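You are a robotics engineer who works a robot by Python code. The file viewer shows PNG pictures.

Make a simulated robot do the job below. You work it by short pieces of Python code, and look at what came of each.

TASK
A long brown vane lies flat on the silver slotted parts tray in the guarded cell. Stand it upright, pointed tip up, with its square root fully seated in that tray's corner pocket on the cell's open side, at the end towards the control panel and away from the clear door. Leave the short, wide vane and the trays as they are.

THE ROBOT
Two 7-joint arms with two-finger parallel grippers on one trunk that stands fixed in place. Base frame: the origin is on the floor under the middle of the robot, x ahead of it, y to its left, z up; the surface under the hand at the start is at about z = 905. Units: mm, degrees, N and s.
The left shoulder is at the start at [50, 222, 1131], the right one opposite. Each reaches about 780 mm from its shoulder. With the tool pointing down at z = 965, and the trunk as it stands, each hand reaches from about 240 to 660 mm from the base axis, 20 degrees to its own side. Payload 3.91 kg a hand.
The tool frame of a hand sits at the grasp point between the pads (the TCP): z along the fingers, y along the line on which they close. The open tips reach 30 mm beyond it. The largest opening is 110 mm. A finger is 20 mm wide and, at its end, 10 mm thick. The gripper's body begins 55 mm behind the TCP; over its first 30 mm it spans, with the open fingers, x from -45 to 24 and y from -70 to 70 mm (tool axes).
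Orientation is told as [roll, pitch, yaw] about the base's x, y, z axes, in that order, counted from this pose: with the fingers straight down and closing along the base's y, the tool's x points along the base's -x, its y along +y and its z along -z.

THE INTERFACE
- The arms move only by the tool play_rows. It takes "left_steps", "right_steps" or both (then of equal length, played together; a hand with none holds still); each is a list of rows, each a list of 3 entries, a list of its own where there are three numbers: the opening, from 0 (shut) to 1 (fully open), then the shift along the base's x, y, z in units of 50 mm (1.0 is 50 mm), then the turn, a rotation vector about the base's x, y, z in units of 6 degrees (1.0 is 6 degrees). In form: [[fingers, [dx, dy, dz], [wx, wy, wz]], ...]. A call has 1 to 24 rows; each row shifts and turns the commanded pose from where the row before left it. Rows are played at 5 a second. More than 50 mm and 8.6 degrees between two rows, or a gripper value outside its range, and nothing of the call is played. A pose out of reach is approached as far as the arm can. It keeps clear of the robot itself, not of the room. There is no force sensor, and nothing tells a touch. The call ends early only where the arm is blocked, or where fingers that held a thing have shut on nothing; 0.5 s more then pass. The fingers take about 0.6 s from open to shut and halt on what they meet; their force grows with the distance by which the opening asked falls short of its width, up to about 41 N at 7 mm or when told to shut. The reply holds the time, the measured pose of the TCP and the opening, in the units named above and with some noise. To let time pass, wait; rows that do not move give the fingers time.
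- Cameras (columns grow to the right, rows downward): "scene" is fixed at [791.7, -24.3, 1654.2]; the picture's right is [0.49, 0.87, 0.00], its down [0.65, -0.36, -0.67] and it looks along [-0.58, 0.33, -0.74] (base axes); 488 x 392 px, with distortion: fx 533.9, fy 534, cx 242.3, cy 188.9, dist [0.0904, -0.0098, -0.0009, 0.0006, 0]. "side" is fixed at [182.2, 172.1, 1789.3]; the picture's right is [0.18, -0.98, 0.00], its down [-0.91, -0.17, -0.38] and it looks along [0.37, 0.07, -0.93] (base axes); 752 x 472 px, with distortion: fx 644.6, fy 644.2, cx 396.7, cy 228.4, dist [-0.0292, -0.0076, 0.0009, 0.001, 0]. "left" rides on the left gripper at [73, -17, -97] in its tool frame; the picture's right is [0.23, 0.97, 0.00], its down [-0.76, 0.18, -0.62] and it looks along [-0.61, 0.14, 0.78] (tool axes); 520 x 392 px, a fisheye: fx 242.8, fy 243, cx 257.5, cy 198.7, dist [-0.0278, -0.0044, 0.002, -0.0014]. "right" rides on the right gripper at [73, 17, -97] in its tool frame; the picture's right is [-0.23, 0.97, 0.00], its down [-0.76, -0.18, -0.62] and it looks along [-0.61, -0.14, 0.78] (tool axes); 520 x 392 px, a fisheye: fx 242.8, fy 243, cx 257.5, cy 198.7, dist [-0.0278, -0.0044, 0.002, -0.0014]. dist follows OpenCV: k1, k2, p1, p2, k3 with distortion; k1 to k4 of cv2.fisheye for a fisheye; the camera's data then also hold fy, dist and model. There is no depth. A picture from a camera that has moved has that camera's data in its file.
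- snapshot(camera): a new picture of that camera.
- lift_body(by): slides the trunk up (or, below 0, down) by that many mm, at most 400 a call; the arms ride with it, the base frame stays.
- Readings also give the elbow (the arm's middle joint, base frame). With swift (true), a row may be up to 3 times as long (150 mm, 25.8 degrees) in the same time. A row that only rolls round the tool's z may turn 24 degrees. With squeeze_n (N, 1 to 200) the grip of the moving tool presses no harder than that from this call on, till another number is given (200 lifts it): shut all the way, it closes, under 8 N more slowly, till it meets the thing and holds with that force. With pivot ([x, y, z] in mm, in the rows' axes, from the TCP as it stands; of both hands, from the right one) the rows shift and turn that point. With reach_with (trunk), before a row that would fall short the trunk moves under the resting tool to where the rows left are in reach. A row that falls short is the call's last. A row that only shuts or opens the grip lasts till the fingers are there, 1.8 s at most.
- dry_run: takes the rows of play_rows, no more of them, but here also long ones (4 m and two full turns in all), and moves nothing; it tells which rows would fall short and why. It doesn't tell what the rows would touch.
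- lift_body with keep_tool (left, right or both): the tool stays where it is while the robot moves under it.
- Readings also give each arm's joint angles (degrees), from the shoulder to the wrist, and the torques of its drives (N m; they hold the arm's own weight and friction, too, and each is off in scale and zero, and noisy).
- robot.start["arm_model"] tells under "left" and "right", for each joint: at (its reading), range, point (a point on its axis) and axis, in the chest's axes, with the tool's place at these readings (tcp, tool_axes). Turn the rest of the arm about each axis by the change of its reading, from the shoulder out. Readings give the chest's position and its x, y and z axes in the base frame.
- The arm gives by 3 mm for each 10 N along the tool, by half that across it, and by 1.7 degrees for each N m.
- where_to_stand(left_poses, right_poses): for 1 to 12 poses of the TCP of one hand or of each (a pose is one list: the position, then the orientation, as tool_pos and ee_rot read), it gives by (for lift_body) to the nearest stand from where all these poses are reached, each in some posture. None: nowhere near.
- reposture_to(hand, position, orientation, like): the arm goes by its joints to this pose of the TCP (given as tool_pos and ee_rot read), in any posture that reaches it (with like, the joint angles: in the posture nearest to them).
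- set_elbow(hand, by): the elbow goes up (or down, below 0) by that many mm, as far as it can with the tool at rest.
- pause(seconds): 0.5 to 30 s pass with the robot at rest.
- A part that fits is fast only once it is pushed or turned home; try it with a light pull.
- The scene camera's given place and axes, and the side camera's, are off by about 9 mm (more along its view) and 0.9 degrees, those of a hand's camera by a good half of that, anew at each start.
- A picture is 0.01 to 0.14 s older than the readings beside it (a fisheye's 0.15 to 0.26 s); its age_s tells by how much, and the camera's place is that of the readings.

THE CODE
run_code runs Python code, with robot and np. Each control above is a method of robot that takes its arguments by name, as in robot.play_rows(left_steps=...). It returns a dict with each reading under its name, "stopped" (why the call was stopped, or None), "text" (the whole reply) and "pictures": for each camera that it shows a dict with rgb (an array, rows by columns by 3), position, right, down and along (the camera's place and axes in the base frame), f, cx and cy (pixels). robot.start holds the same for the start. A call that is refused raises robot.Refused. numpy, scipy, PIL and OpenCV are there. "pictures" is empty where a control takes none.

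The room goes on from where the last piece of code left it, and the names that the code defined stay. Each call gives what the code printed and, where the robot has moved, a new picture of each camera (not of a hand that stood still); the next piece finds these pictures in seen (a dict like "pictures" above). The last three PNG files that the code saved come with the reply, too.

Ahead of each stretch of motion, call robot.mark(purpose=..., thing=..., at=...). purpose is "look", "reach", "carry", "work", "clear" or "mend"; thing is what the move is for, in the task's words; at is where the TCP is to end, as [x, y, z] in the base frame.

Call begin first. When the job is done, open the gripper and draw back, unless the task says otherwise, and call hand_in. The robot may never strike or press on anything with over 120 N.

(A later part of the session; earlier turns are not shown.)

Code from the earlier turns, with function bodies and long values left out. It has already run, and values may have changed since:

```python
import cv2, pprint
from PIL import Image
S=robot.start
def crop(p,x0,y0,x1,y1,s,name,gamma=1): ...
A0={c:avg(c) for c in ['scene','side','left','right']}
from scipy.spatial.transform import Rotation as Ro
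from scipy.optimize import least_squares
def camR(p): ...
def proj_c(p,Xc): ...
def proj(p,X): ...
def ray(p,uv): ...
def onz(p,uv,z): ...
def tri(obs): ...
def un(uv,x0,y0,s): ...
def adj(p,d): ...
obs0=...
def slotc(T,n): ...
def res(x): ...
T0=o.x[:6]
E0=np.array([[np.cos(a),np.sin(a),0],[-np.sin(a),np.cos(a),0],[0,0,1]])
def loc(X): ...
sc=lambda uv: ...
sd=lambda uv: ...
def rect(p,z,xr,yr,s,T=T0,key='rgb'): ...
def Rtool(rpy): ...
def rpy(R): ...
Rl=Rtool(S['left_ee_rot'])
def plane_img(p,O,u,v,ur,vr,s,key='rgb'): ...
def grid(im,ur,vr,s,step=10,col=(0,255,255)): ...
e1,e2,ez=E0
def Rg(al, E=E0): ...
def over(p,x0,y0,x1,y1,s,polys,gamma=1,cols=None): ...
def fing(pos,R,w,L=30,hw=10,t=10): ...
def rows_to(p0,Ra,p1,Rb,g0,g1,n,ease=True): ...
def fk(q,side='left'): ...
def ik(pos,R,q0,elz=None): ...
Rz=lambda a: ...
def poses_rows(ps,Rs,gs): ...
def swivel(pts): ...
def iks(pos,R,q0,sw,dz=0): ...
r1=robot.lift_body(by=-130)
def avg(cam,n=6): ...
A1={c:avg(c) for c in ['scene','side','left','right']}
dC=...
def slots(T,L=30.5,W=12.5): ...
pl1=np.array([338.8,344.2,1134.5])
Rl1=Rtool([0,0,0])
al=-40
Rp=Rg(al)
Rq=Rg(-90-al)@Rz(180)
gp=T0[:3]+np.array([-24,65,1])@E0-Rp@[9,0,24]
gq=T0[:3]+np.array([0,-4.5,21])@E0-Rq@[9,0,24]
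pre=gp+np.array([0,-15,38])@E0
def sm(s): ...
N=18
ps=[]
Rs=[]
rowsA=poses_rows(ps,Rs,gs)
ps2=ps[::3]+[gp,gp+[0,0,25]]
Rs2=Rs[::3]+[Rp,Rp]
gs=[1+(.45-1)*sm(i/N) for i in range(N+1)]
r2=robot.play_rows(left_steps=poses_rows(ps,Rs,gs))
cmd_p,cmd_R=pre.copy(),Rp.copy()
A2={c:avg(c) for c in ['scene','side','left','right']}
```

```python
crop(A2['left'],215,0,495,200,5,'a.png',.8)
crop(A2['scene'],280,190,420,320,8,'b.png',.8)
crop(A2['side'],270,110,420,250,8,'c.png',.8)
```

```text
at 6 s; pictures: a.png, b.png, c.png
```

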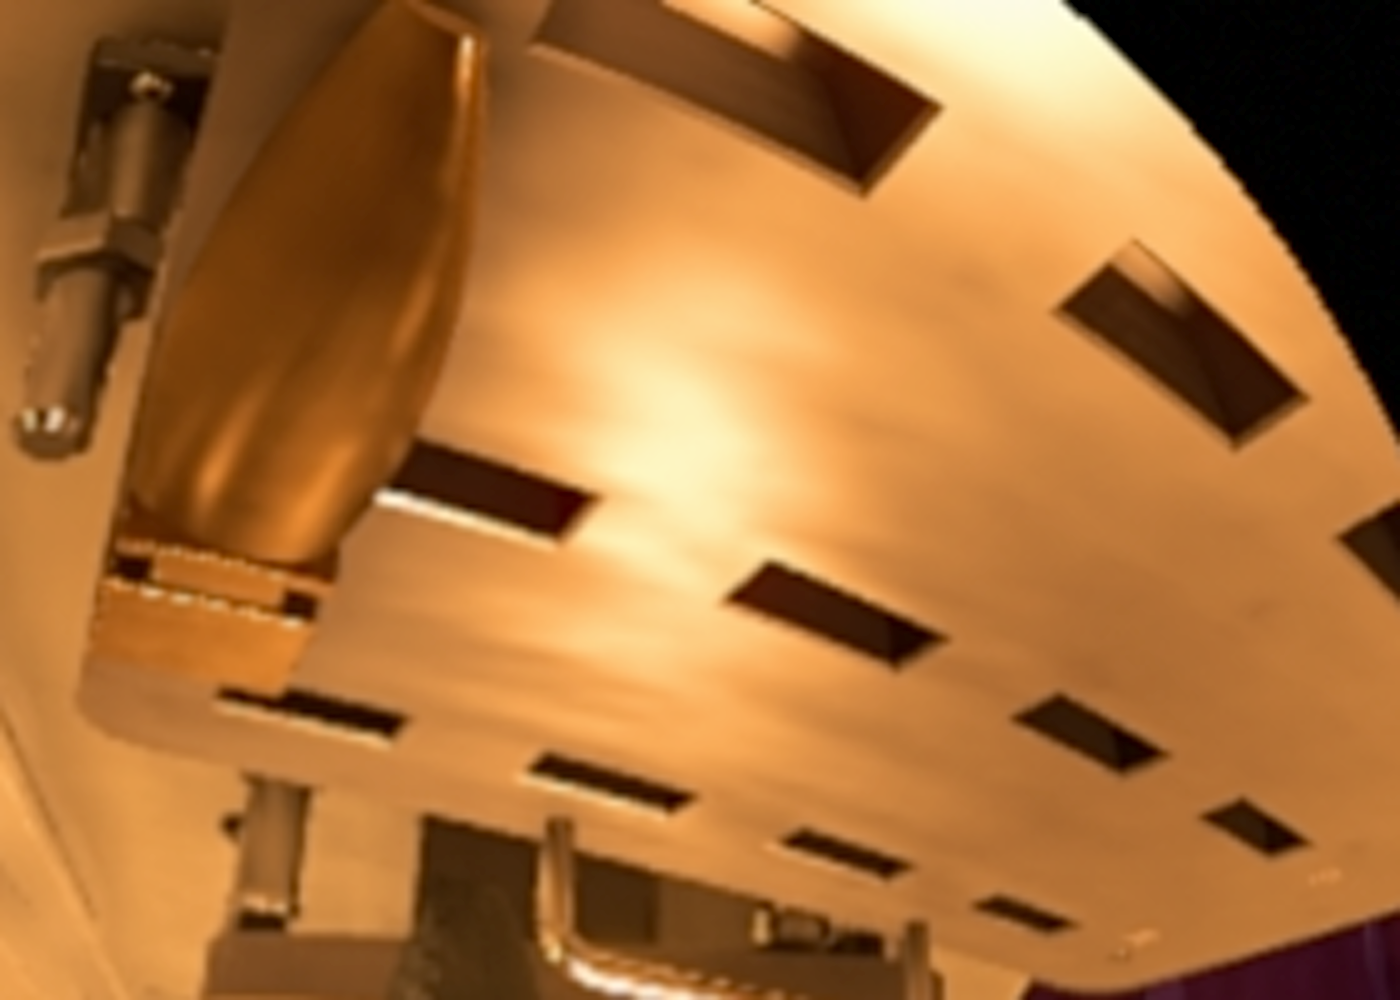

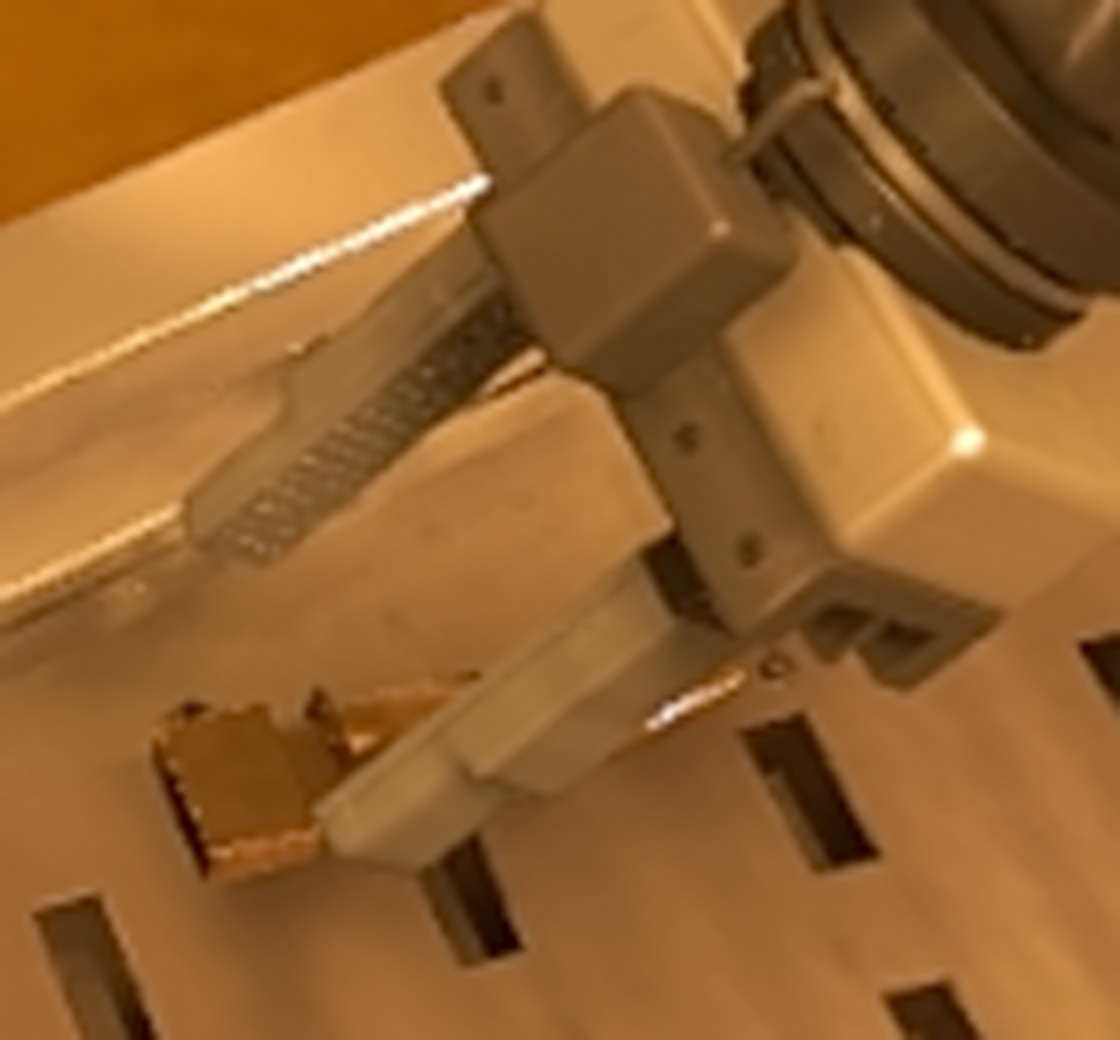

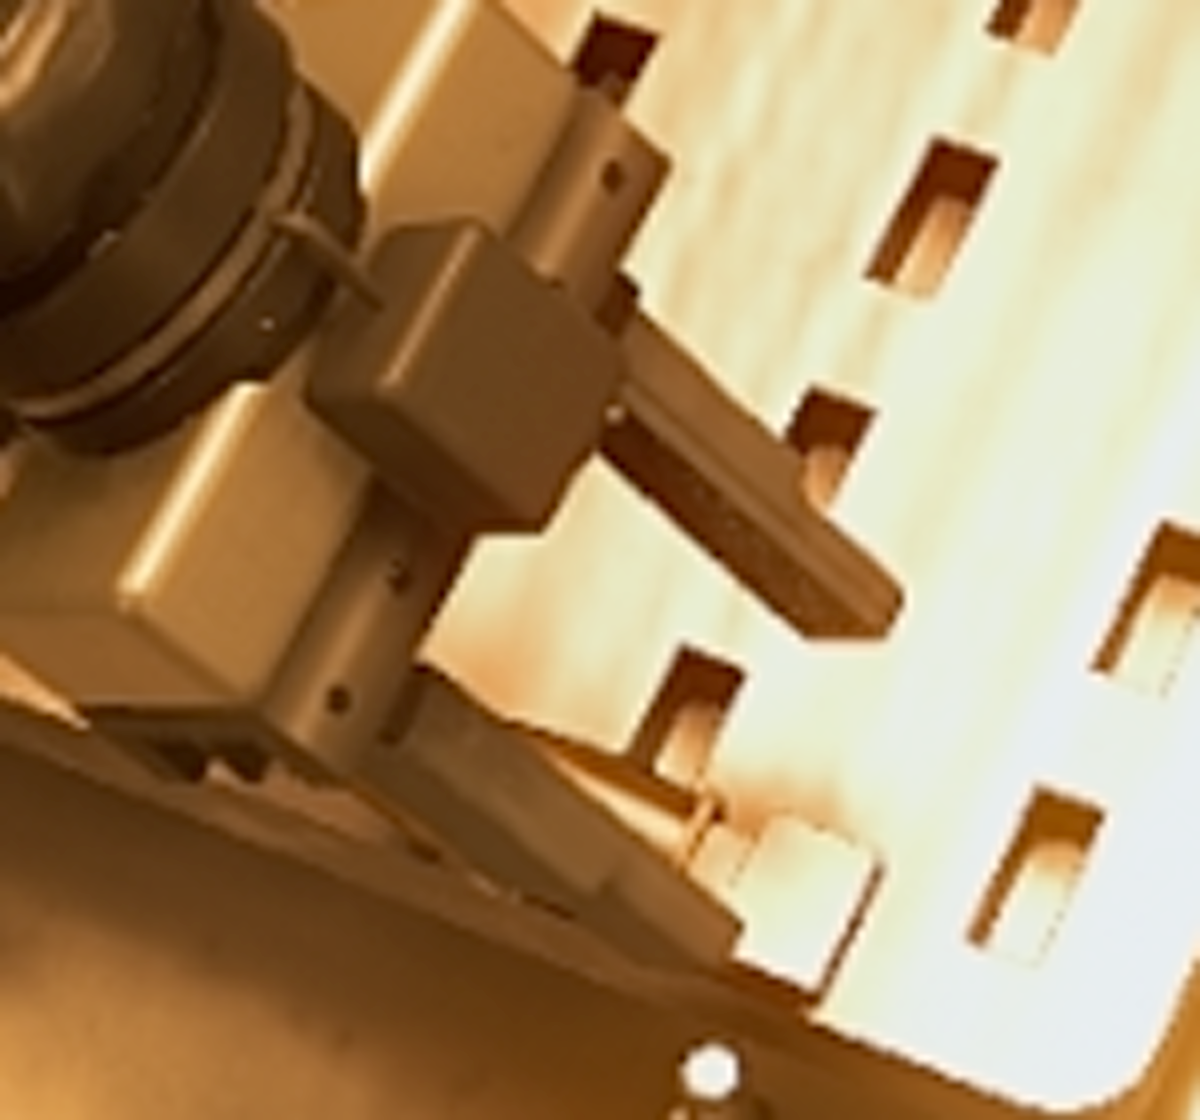

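```python
def cr(p,x0,y0,x1,y1,s,gamma=.6):
    im=cv2.resize(p['rgbf'][y0:y1,x0:x1],None,fx=s,fy=s,interpolation=cv2.INTER_CUBIC);return (255*np.clip(im/255.,0,1)**gamma).astype(np.uint8)
Image.fromarray(np.hstack([cr(A2['left'],150,140,230,290,7),cr(A2['left'],280,150,360,300,7)])).save('a.png')
Image.fromarray(np.hstack([cr(A1['left'],100,130,180,280,7),cr(A1['left'],325,160,405,310,7)])).save('b.png')
Image.fromarray(cr(A2['left'],0,140,220,330,6,.7)).save('c.png')
```

```text
at 6 s; pictures: a.png, b.png, c.png
```

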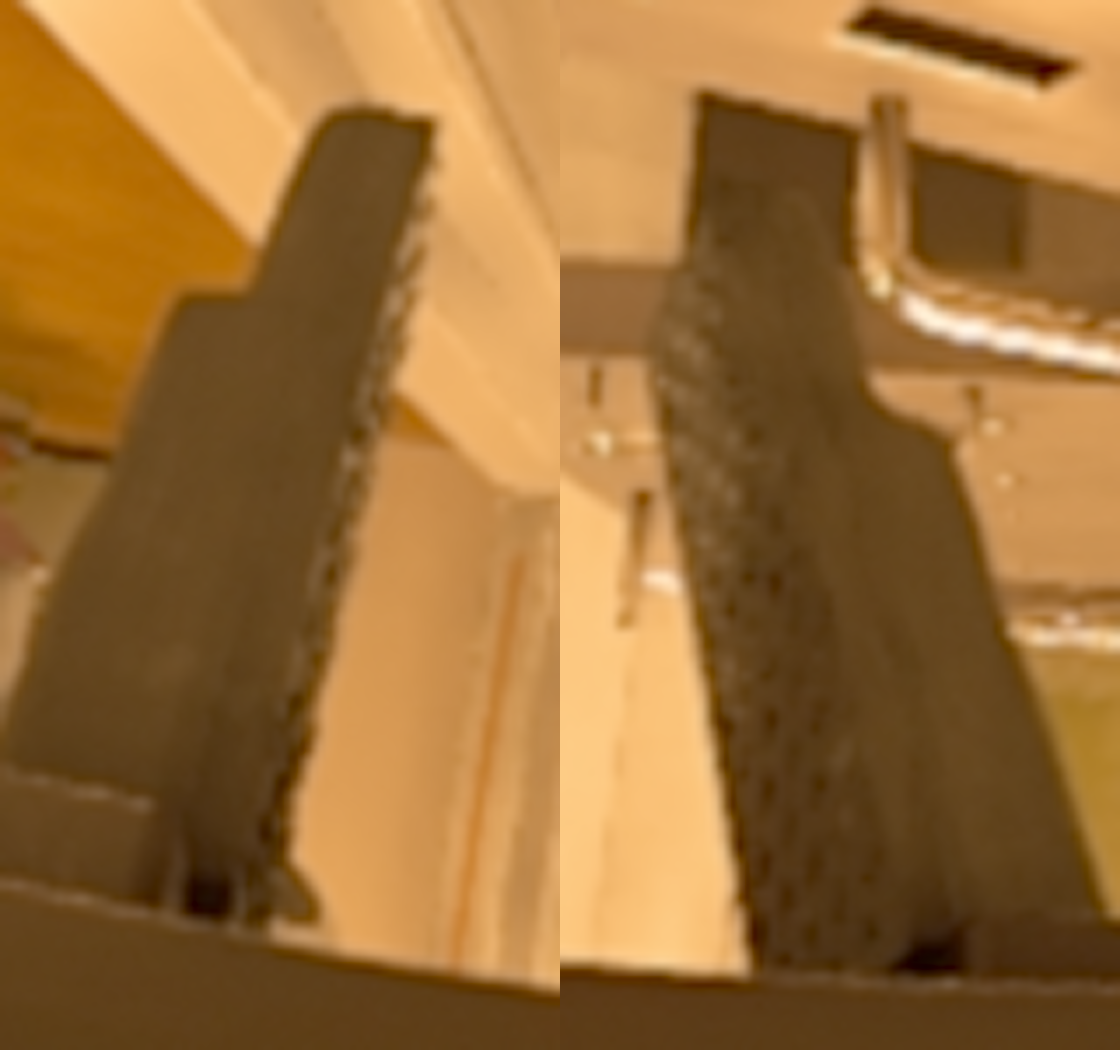

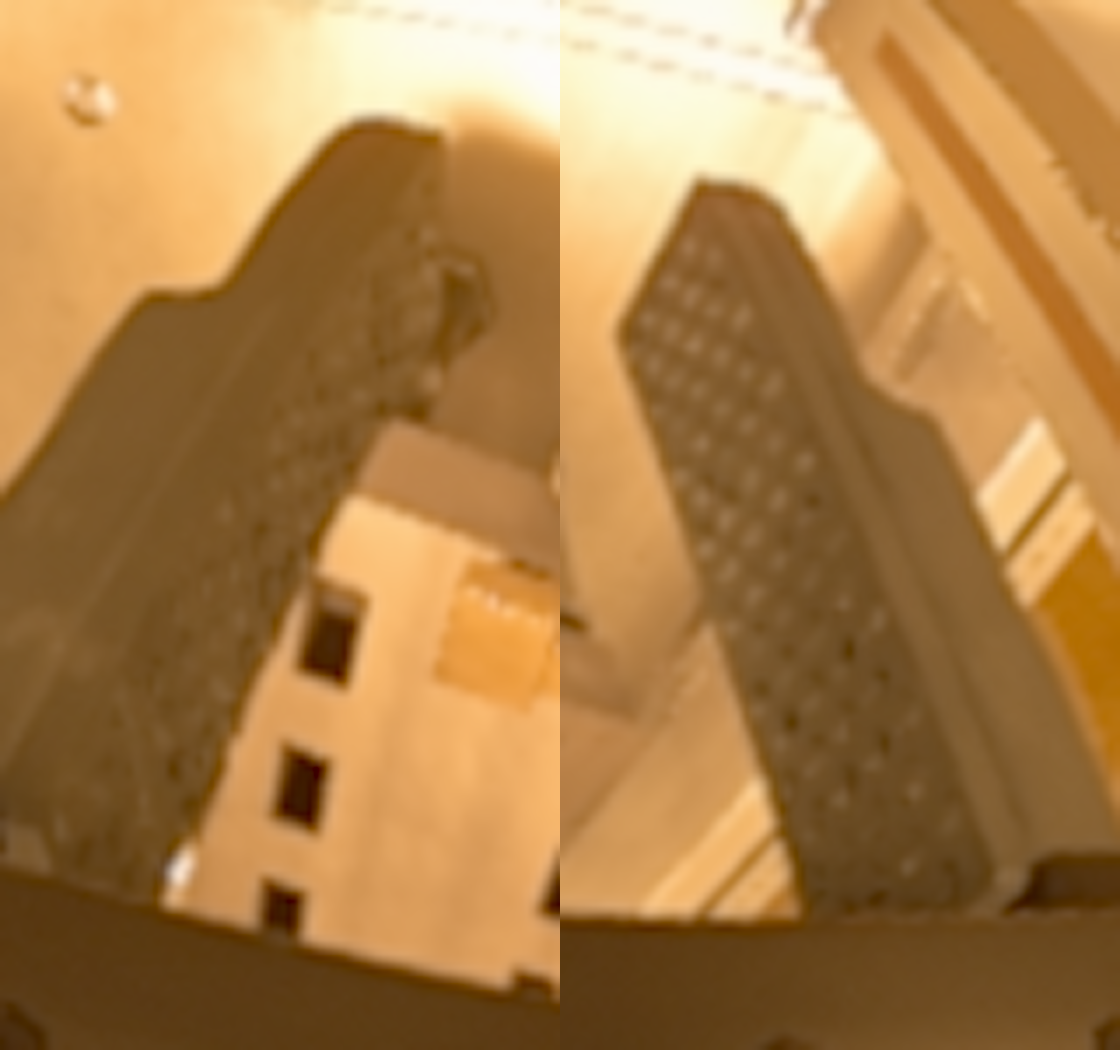

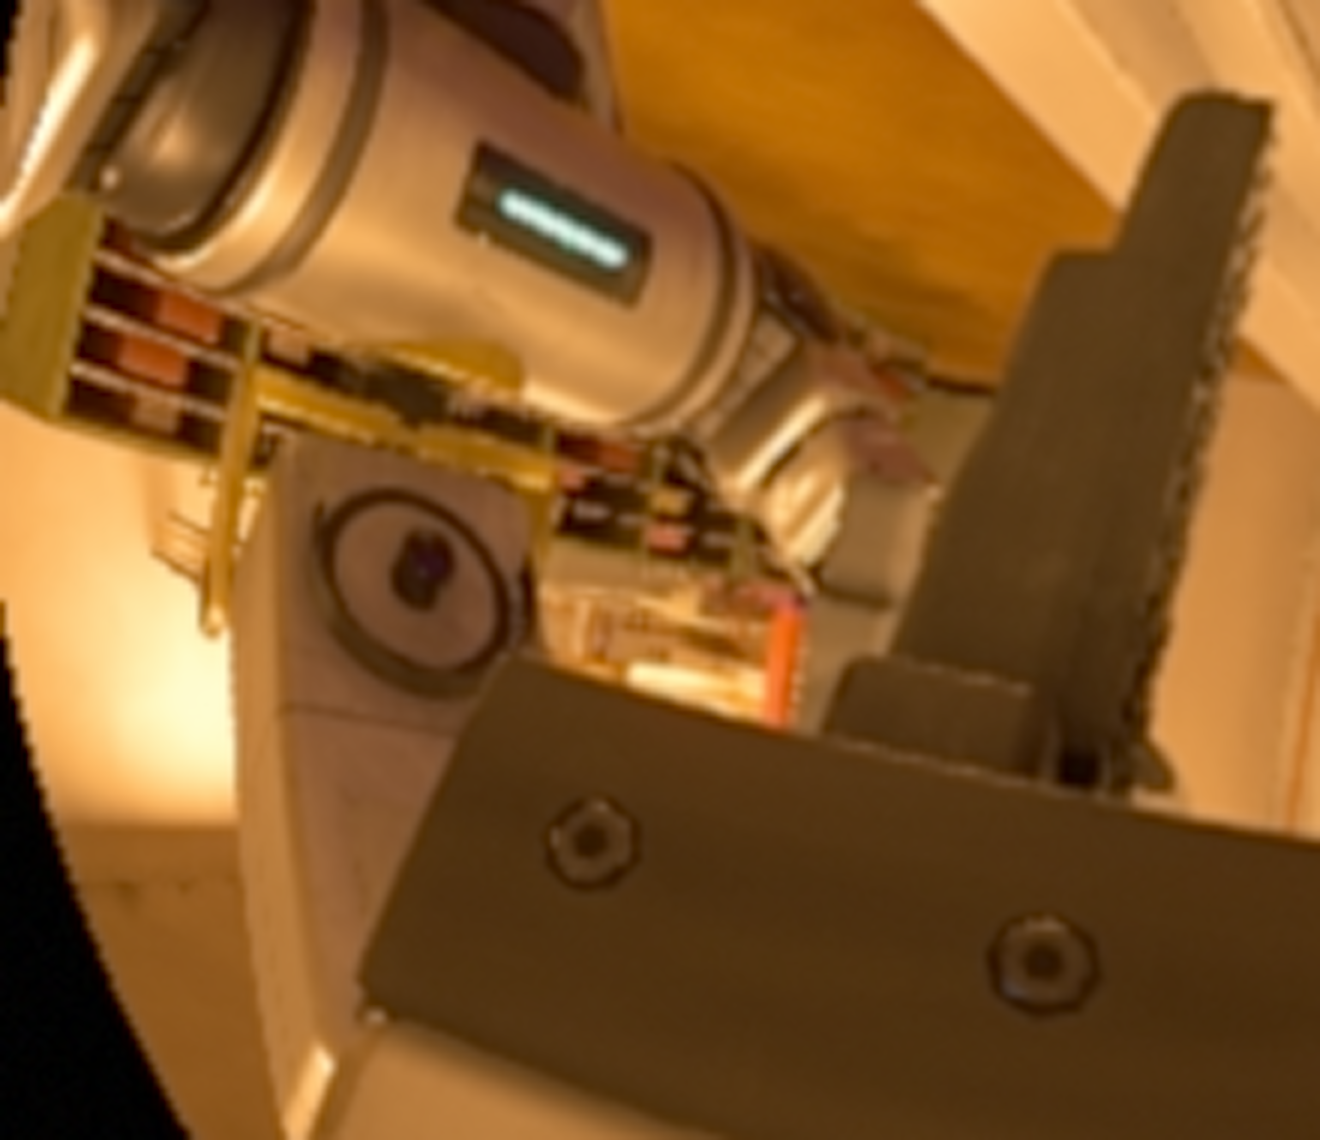

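```python
camT=np.array([73,-17,-97.])
RcT=Rl.T@camR(A0['left'])
# average mount from readings
Ms=[Rtool(r['left_ee_rot']).T@camR(A['left']) for r,A in((S,A0),(r1,A1),(r2,A2))]
RcT=Ro.from_matrix(Ms).mean().as_matrix()
print([(A['left']['position']-r['left_tool_pos'])@Rtool(r['left_ee_rot']) for r,A in((S,A0),(r1,A1),(r2,A2))])
def pose_of(r,A):
    Ra=Rtool(r['left_ee_rot']);Rb=camR(A['left'])@RcT.T;R=Ro.from_matrix([Ra,Rb]).mean().as_matrix()
    return (np.array(r['left_tool_pos'])+A['left']['position']-R@camT)/2,R
poses={0:pose_of(S,A0),1:pose_of(r1,A1),2:pose_of(r2,A2),'r0':(np.array([339.3,40.4,1231.]),Rtool([0.1,-.1,-.05]))}
wid={0:110.1,1:110.1,2:51.0,'r0':110}
OB=[]  # cam,pose,kind,args,uv,sigma
def add(cam,pose,kind,lst,off,sig=.4):
    for a,uv in lst: OB.append((cam,pose,kind,a,un(uv,*off),sig))
for c in obs0: add(c,0,'slot',[((n,0,0),uv) for n,uv in obs0[c][0].items()],obs0[c][1],.3)
add('left',1,'slot',[((n,0,0),uv) for n,uv in dict(D3=(652,423),D2=(890,495),C5=(107,375),C4=(341,461),C3=(575,534),C2=(795,596),B5=(90,481)).items()],(125,180,6))
add('left',2,'slot',[(('D3',-1,-1),(527,47)),(('D3',1,-1),(865,198)),(('D3',1,1),(943,106)),(('D4',1,1),(603,496)),(('D4',1,-1),(557,543)),(('D5',-1,-1),(212,704)),(('D5',1,-1),(388,742)),(('D5',1,1),(412,717))]+[((n,)+s,uv) for n,l in dict(C3=[(1133,238),(1053,311),(1236,451),(1310,399)],C4=[(771,560),(720,603),(898,670),(950,637)],B4=[(1060,693),(1012,719),(1124,775),(1170,755)],A4=[(1243,798),(1200,819),(1272,858),(1311,844)],C5=[(548,751),(522,775),(672,816),(697,797)],B5=[(803,828),(775,846),(888,880),(915,865)]).items() for s,uv in zip([(-1,1),(-1,-1),(1,-1),(1,1)],l)],(215,0,5))
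add('scene',0,'screw',[((-1,-2),(424,260)),((-1,-1),(548,217)),((-1,2),(963,82))],(245,0,8),.25)
add('scene',0,'tip',[((1,1),(780,508)),((-1,1),(850,568))],(245,0,8),.6)
add('scene','r0','screw',[((-1,-2),(185,400)),((-1,-1),(340,350)),((-1,1),(698,236)),((-1,2),(836,191))],(0,90,7),.25)
add('scene',1,'screw',[((-1,-2),(374,715)),((-1,-1),(469,680)),((-1,2),(781,561))],(235,20,7),.25)
add('scene',1,'tip',[((1,1),(656,815)),((-1,1),(709,861))],(235,20,7),.6)
add('scene',2,'screw',[((-1,-2),(493,90)),((-1,1),(685,437)),((-1,2),(749,550))],(280,190,8),.25)
add('scene',2,'tip',[((1,-1),(272,567)),((-1,1),(313,808))],(280,190,8),.7)
add('side',2,'screw',[((-1,2),(612,176)),((-1,-1),(398,573)),((-1,-2),(337,698))],(270,110,8),.25)
add('side',2,'tip',[((1,1),(806,640)),((-1,1),(886,638)),((-1,-1),(745,925))],(270,110,8),.5)
add('left',2,'tip',[((1,-1),(436,121))],(150,140,7));add('left',2,'tip',[((-1,1),(88,350))],(280,150,7),1)
add('left',1,'tip',[((1,-1),(443,134))],(100,130,7));add('left',1,'tip',[((1,1),(138,179)),((-1,1),(57,337))],(325,160,7))
add('left',1,'screw',[((1,-2),(592,843)),((1,-1),(1043,965))],(0,140,6),.7);add('left',1,'screw',[((1,1),(897,788)),((1,2),(1015,777))],(0,0,2.5),.7)
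def handcam(pos,R,d):
    q=dict(A0['left']);q['position']=pos+R@camT;q['right'],q['down'],q['along']=(R@RcT).T;return adj(q,d)
def Eof(T):
    a=np.radians(T[3]);return np.array([[np.cos(a),np.sin(a),0],[-np.sin(a),np.cos(a),0],[0,0,1]])
def unpack(x):
    M=dict(T=x[:6],LW=x[6:8],tip=x[8:10],scr=x[10:14],d={c:x[14+6*k:20+6*k] for k,c in enumerate(['scene','side','left'])},P={},e={},w={})
    for k,n in enumerate(poses):
        e=x[32+7*k:39+7*k];M['e'][n]=e;M['P'][n]=(poses[n][0]+e[:3],Ro.from_rotvec(np.radians(e[3:6])).as_matrix()@poses[n][1]);M['w'][n]=wid[n]+e[6]
    return M
def getcam(M,c,n,A=None):
    q=handcam(*M['P'][n],M['d']['left']) if c=='left' else adj(A0[c],M['d'][c])
    if A is not None: q['rgb']=A[c]['rgb'];q['rgbf']=A[c]['rgbf']
    return q
def point(M,n,kind,a):
    if kind=='slot': return slotc(M['T'],a[0])+np.array([a[1]*M['LW'][0]/2,a[2]*M['LW'][1]/2,0])@Eof(M['T'])
    pos,R=M['P'][n]
    if kind=='tip': return pos+R@[a[0]*M['tip'][0],a[1]*M['w'][n]/2,M['tip'][1]]
    return pos+R@[a[0]*M['scr'][0],np.sign(a[1])*M['scr'][abs(a[1])],M['scr'][3]]
def resB(x,show=False):
    M=unpack(x);r=[];G={}
    for ob in OB: G.setdefault((ob[0],ob[1]),[]).append(ob)
    for (c,n),l in G.items():
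        e=proj(getcam(M,c,n),[point(M,n,o[2],o[3]) for o in l])-np.array([o[4] for o in l])
        r+=list((e/np.array([o[5] for o in l])[:,None]).ravel())
        if show:
            for o,ee in zip(l,e):
                if np.abs(ee).max()>1.6*o[5]: print(o[:4],ee)
    for c in M['d']: r+=list(M['d'][c]/(np.array([4.5,4.5,7,.52,.52,.52])*(.6 if c=='left' else 1)))
    for n in poses: r+=list(M['e'][n]/[.5,.5,.5,.08,.08,.08,.3])
    return np.array(r)
def solveB(x32):
    o=least_squares(resB,np.r_[x32,np.zeros(7*len(poses))],loss='soft_l1');resB(o.x,True);M=unpack(o.x)
    sd_=np.sqrt(np.diag(np.linalg.inv(o.jac.T@o.jac)))
    print('rms',np.sqrt(np.mean(o.fun**2)));print(o.x[:14]);print(sd_[:14]);print(M['d']);print(M['e']);return o.x,M
xB,M=solveB(np.r_[T0,31,13,9,24,22,25,45,-55,np.zeros(18)])
T=M['T'];E=Eof(T)
def loc(X): return (np.array(X)-T[:3])@E.T
for a in((1,1),(1,-1),(-1,1),(-1,-1)): print(a,loc(point(M,2,'tip',a)))
```

```text
[array([ 73.77, -15.6 , -97.37]), array([ 70.97, -16.8 , -96.68]), array([ 72.68, -16.28, -96.96])]
('left', 1, 'tip', (1, -1)) [ 0.78 -0.09]
('left', 2, 'slot', ('D3', -1, -1)) [ 0.68 -0.71]
('left', 2, 'slot', ('D3', 1, -1)) [-0.16 -1.29]
('left', 2, 'slot', ('D3', 1, 1)) [-0.93  0.02]
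('left', 2, 'slot', ('D4', 1, -1)) [0.3  0.97]
('left', 2, 'slot', ('D5', 1, -1)) [0.77 0.46]
('left', 2, 'slot', ('D5', 1, 1)) [ 0.67 -0.1 ]
('left', 2, 'slot', ('C3', -1, 1)) [0.07 0.86]
('left', 2, 'slot', ('C3', -1, -1)) [ 0.78 -0.28]
('left', 2, 'slot', ('B4', -1, -1)) [-1.12  0.43]
('left', 2, 'slot', ('B4', 1, -1)) [-0.22  0.64]
('left', 2, 'slot', ('B4', 1, 1)) [0.8  0.03]
('left', 2, 'slot', ('A4', -1, -1)) [-1.04 -0.51]
('left', 2, 'slot', ('A4', 1, 1)) [ 1.1  -0.05]
('left', 2, 'slot', ('C5', -1, -1)) [-0.69  0.1 ]
('left', 2, 'slot', ('C5', 1, -1)) [-0.68 -0.06]
('left', 2, 'slot', ('C5', 1, 1)) [ 1.16 -0.52]
('left', 2, 'slot', ('B5', -1, 1)) [ 0.73 -0.35]
('left', 2, 'slot', ('B5', -1, -1)) [-0.96 -0.19]
('left', 2, 'slot', ('B5', 1, 1)) [ 1.8  -0.03]
('left', 2, 'tip', (1, -1)) [0.94 0.29]
rms 0.914641538899897
[ 504.94  228.8  1000.85  -13.12   53.93   65.74   30.57   11.98    9.44   28.36   23.24   25.14   45.81  -64.62]
[0.5  0.56 1.03 0.11 0.15 0.16 0.2  0.21 0.18 1.19 0.26 0.13 0.14 1.24]
{'scene': array([ 4.49, -4.23, 11.1 ,  0.08,  0.71, -0.13]), 'side': array([ 0.54,  1.75, -2.51, -0.18, -0.07,  0.41]), 'left': array([ 0.34, -7.83,  2.65,  0.15,  0.58, -0.05])}
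{0: array([ 0.2 ,  0.06, -0.01, -0.02, -0.01,  0.01,  0.05]), 1: array([-0.25, -0.29,  0.65, -0.03, -0.05, -0.02,  0.61]), 2: array([-0.13, -0.13, -0.12, -0.02, -0.02,  0.01,  1.44]), 'r0': array([ 0.23,  0.32, -0.32, -0.03,  0.01, -0.01,  0.  ])}
(1, 1) [ 8.02 44.47 40.12]
(1, -1) [-44.42  44.58  40.01]
(-1, 1) [ 7.97 30.03 52.29]
(-1, -1) [-44.47  30.14  52.19]
at 6 s; pictures: none, as the robot has not moved
```

```python
wid={0:111.8,1:111.8,2:52.7,'r0':111.7}
_resB=resB
def resB(x,show=False): return np.r_[_resB(x,show),(x[9]-29.5)/0.8]
xB,M=solveB(xB[:32]);T=M['T'];E=Eof(T)
for a in((1,1),(1,-1),(-1,1),(-1,-1)): print(a,loc(point(M,2,'tip',a)))
cs=getcam(M,'scene',0,A0);cd=getcam(M,'side',0,A0);cl=getcam(M,'left',2,A2);cl1=getcam(M,'left',1,A1)
lf=lambda uv:un(uv,215,0,5)
for n,u1,u2,u3 in [('root end near top',(250,265),(770,635),(88,650)),('root end far top',(318,415),(848,470),(280,697)),('root sh near top',(380,232),(635,582),(103,582)),('root sh far top',(448,382),(715,410),(305,622)),('tip',(982,190),(100,282),(470,40)),('plat near',(447,212),(565,545),(115,545)),('plat far',(505,350),(640,400),(330,580))]:
    X,e=tri([(cs,sc(u1)),(cd,sd(u2)),(cl,lf(u3))]);print(n,loc(X),e)
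def rectg(p,z,xr,yr,s,gamma=1):
    im=rect(p,z,xr,yr,s,T);im=np.ascontiguousarray((255*(im/255.)**gamma).astype(np.uint8))
    for x in range(int(np.ceil(xr[0]/10)*10),xr[1]+1,10):
        for y in range(int(np.ceil(yr[0]/10)*10),yr[1]+1,10):
            cv2.drawMarker(im,(int((yr[1]-y)*s),int((xr[1]-x)*s)),(0,255,255) if (x and y%50) else (255,0,255),cv2.MARKER_CROSS,7,1)
    return im
Image.fromarray(np.vstack([rectg(c,5.5,(-45,0),(10,140),9,.8) for c in (cs,cd,cl)])).save('a.png')
Image.fromarray(cr(A2['left'],220,0,330,155,8,.7)).save('b.png')
```

```text
('left', 2, 'slot', ('D3', -1, -1)) [ 0.72 -0.68]
('left', 2, 'slot', ('D3', 1, -1)) [-0.17 -1.27]
('left', 2, 'slot', ('D3', 1, 1)) [-0.92  0.03]
('left', 2, 'slot', ('D4', 1, -1)) [0.3  0.96]
('left', 2, 'slot', ('D5', 1, -1)) [0.77 0.44]
('left', 2, 'slot', ('D5', 1, 1)) [ 0.68 -0.12]
('left', 2, 'slot', ('C3', -1, 1)) [0.05 0.87]
('left', 2, 'slot', ('C3', -1, -1)) [ 0.75 -0.26]
('left', 2, 'slot', ('B4', -1, -1)) [-1.15  0.44]
('left', 2, 'slot', ('B4', 1, -1)) [-0.26  0.66]
('left', 2, 'slot', ('B4', 1, 1)) [0.77 0.04]
('left', 2, 'slot', ('A4', -1, -1)) [-1.08 -0.49]
('left', 2, 'slot', ('A4', 1, 1)) [ 1.07 -0.03]
('left', 2, 'slot', ('C5', -1, -1)) [-0.71  0.09]
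('left', 2, 'slot', ('C5', 1, -1)) [-0.71 -0.06]
('left', 2, 'slot', ('C5', 1, 1)) [ 1.14 -0.53]
('left', 2, 'slot', ('B5', -1, 1)) [ 0.71 -0.35]
('left', 2, 'slot', ('B5', -1, -1)) [-0.99 -0.19]
('left', 2, 'slot', ('B5', 1, 1)) [ 1.77 -0.02]
rms 0.8365479805714255
[ 505.19  228.84 1000.24  -13.1    54.03   65.89   30.62   12.02    9.42   28.97   23.42   25.18   45.86  -64.57]
[0.45 0.46 0.83 0.1  0.13 0.14 0.2  0.21 0.18 0.77 0.25 0.12 0.13 0.83]
{'scene': array([ 3.99, -4.6 , 10.54,  0.03,  0.76, -0.13]), 'side': array([ 1.4 ,  1.55, -3.65, -0.19, -0.13,  0.4 ]), 'left': array([ 0.33, -8.07,  2.44,  0.15,  0.62, -0.07])}
{0: array([ 0.13,  0.02,  0.09, -0.02, -0.02,  0.02,  0.02]), 1: array([-0.29, -0.25,  0.59, -0.03, -0.04, -0.01,  0.02]), 2: array([ 0.06,  0.06, -0.31, -0.03, -0.  , -0.01,  0.3 ]), 'r0': array([ 0.11,  0.11, -0.24, -0.02,  0.01, -0.01,  0.  ])}
(1, 1) [ 8.22 44.18 40.09]
(1, -1) [-44.78  44.33  39.99]
(-1, 1) [ 8.16 29.78 52.24]
(-1, -1) [-44.84  29.93  52.14]
root end near top [-36.52  23.95  10.31] [array([-0.2, -0. ]), array([-0.4,  0.3]), array([0.8, 0.4])]
root end far top [-10.6   23.96  11.38] [array([-0.1,  0.4]), array([-0.2, -0.4]), array([-1., -0.])]
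root sh near top [-36.5   43.25  10.43] [array([-0.2,  0. ]), array([-0.3,  0.2]), array([0.7, 0.3])]
root sh far top [-10.9   43.44  10.63] [array([0.1, 0.3]), array([-0.4,  0.7]), array([0.8, 1.1])]
tip [-22.03 128.4    6.62] [array([-0.5,  0.1]), array([ 0.1, -1.1]), array([-2.7, -2. ])]
plat near [-36.03  53.42  11.46] [array([0.1, 0.2]), array([-0.3,  0.4]), array([0.6, 0.7])]
plat far [-12.39  53.3   10.31] [array([0.7, 1. ]), array([-0.2,  0.1]), array([-2.4,  0.9])]
at 6 s; pictures: a.png, b.png
```

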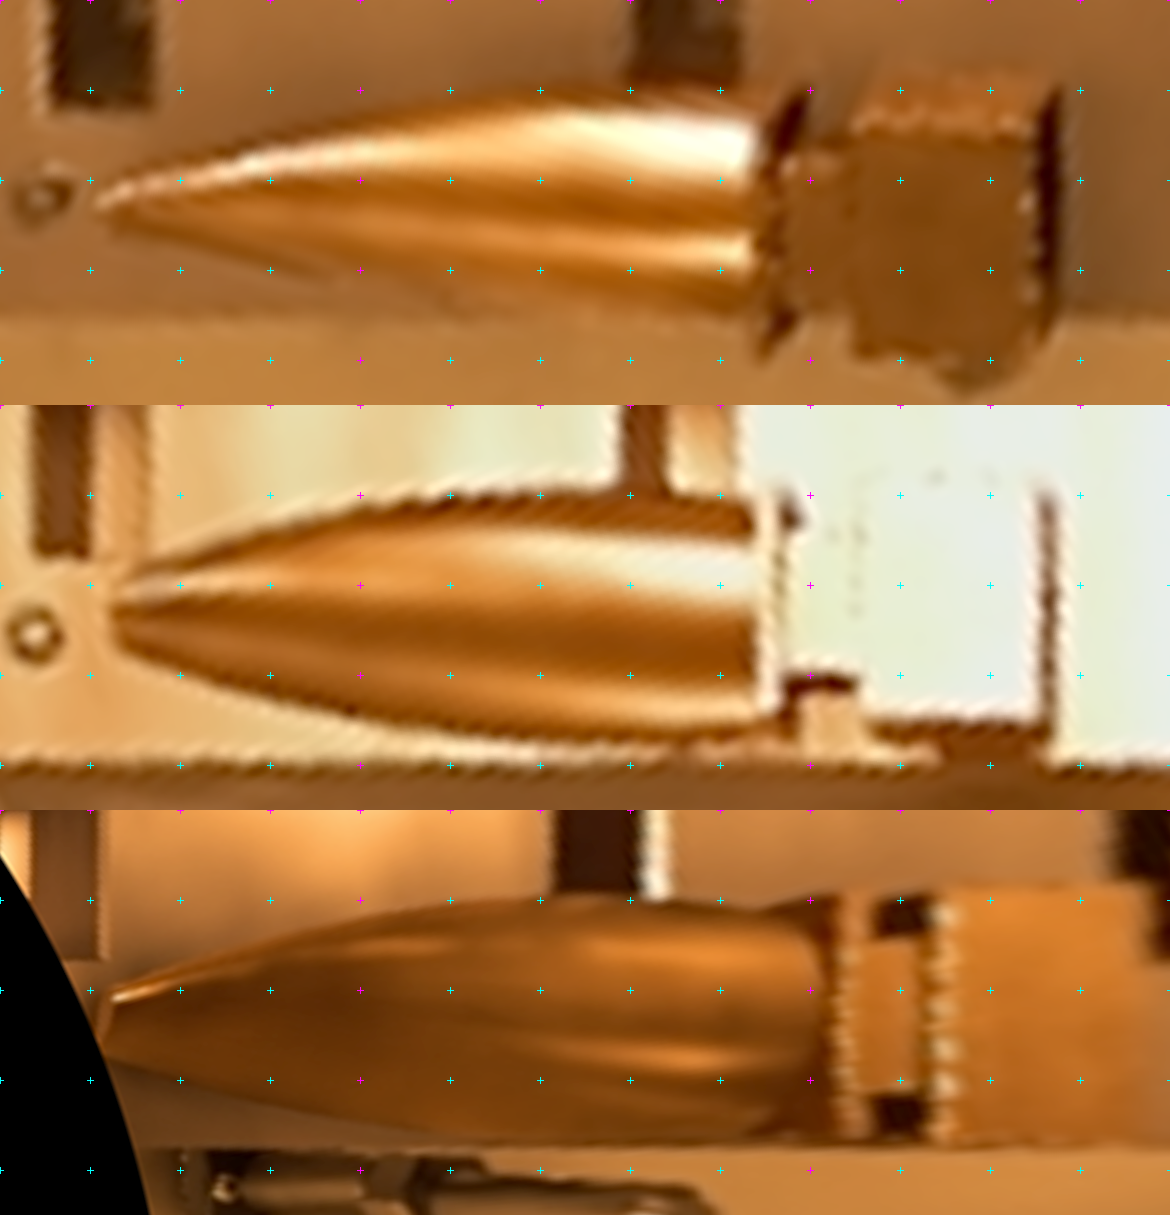

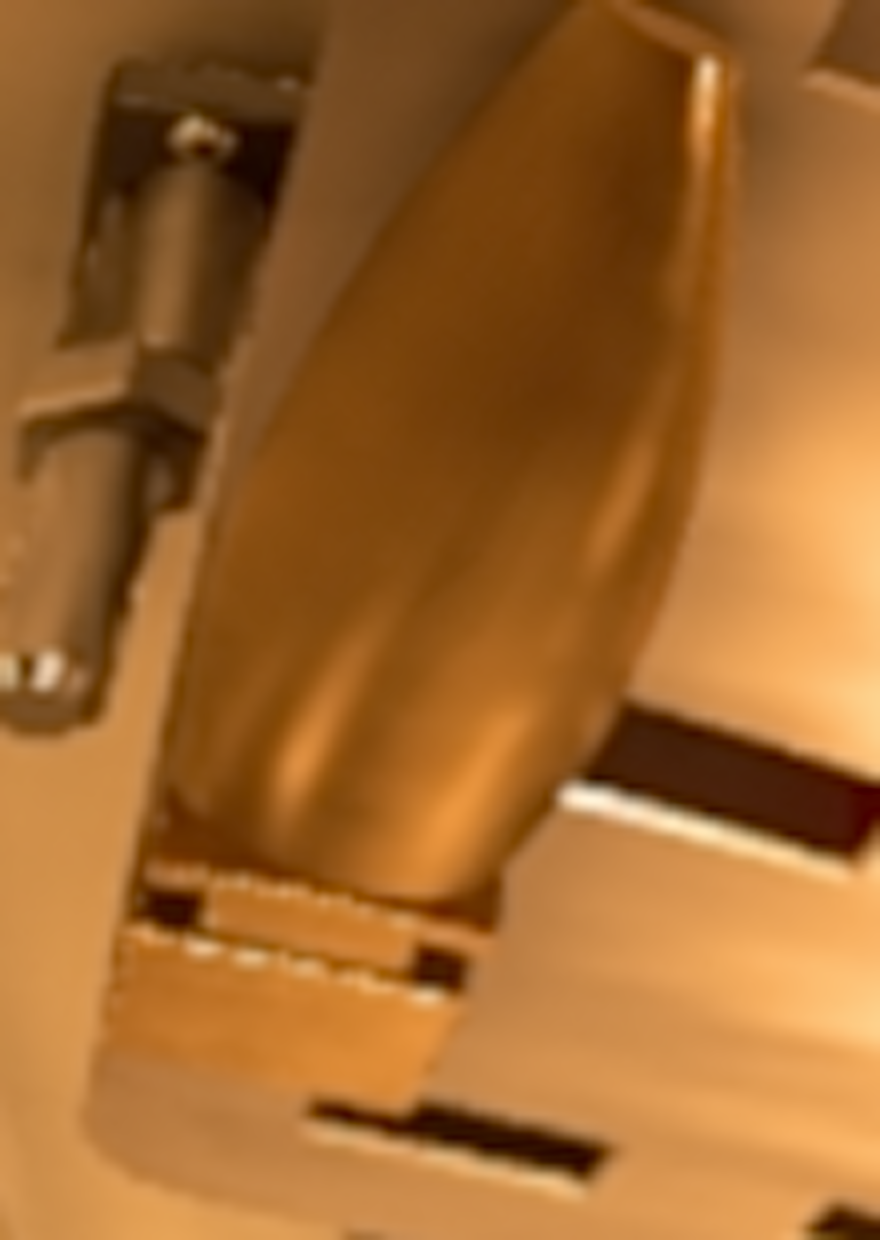

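```python
def go(p1,R1,g0,g1,n,**kw):
    global cmd_p,cmd_R
    r=robot.play_rows(left_steps=rows_to(cmd_p,cmd_R,p1,R1,g0,g1,n),**kw);cmd_p,cmd_R=np.array(p1),R1;print(r['text']);print('cmd',cmd_p,rpy(cmd_R));return r
tgt=cmd_p+np.array([-5.0,25.7,-38.3])@E
Rt=Rz(0.25)@cmd_R
robot.mark(purpose='reach',thing='long brown vane',at=[float(v) for v in tgt])
r3=go(tgt,Rt,.45,.45,7)
A3={c:avg(c) for c in ['scene','side','left']}
def quick(r,A,n):
    poses[n]=pose_of(r,A);wid[n]=r['left_width']+1.7;M['P'][n]=poses[n];M['w'][n]=wid[n]
    for a in((1,1),(1,-1),(-1,1),(-1,-1)): print(a,loc(point(M,n,'tip',a)))
quick(r3,A3,3)
F=fing(*M['P'][3],wid[3],M['tip'][1],M['tip'][0])
Image.fromarray(over(getcam(M,'left',3,A3),130,0,500,290,4,slots(T,30.6,12)+F,.7)).save('a.png')
Image.fromarray(over(getcam(M,'scene',3,A3),280,210,420,340,8,slots(T,30.6,12)+F,.8)).save('b.png')
Image.fromarray(over(getcam(M,'side',3,A3),260,120,410,260,8,slots(T,30.6,12)+F,.8)).save('c.png')
```

```text
clock: 7.8
left_tool_pos: [502.1, 316.1, 1032.9]
left_ee_rot: [0.0, -40.1, -103.1]
left_width: 51.0
left_joint angles: [-58.6, 136.2, 62.5, 47.0, 150.5, -107.4, -92.5]
left_joint torques: [12.26, 4.75, 4.48, -0.41, 0.55, 0.08, 0.06]
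left_elbow: [249.4, 414.6, 1111.2]
right_tool_pos: [338.2, 41.1, 1100.7]
right_ee_rot: [0.1, -0.1, -0.1]
right_width: 110.0
right_joint angles: [127.5, 3.9, -79.6, 76.1, 125.2, -109.0, 81.9]
right_joint torques: [9.66, 2.83, 4.41, -2.49, 0.06, -0.04, 0.01]
right_elbow: [283.9, -221.4, 1185.0]
left joints allow a turn about the tool's z of: [80.0, -270.0]
trunk travel left (down, up): [-243.0, 239.0]
chest position: [-0.1, 0.2, 1001.3]
chest axes: [[1.0, 0.0, 0.0], [0.0, 1.0, -0.0001], [0.0, 0.0001, 1.0]]
cmd [ 501.66  314.74 1031.87] [   0.    -40.   -103.07]
(1, 1) [ 3.49 72.24  3.7 ]
(1, -1) [-49.21  72.19   3.65]
(-1, 1) [ 3.49 57.82 15.83]
(-1, -1) [-49.21  57.77  15.78]
at 8 s; pictures: scene, left, side, a.png, b.png, c.png
```

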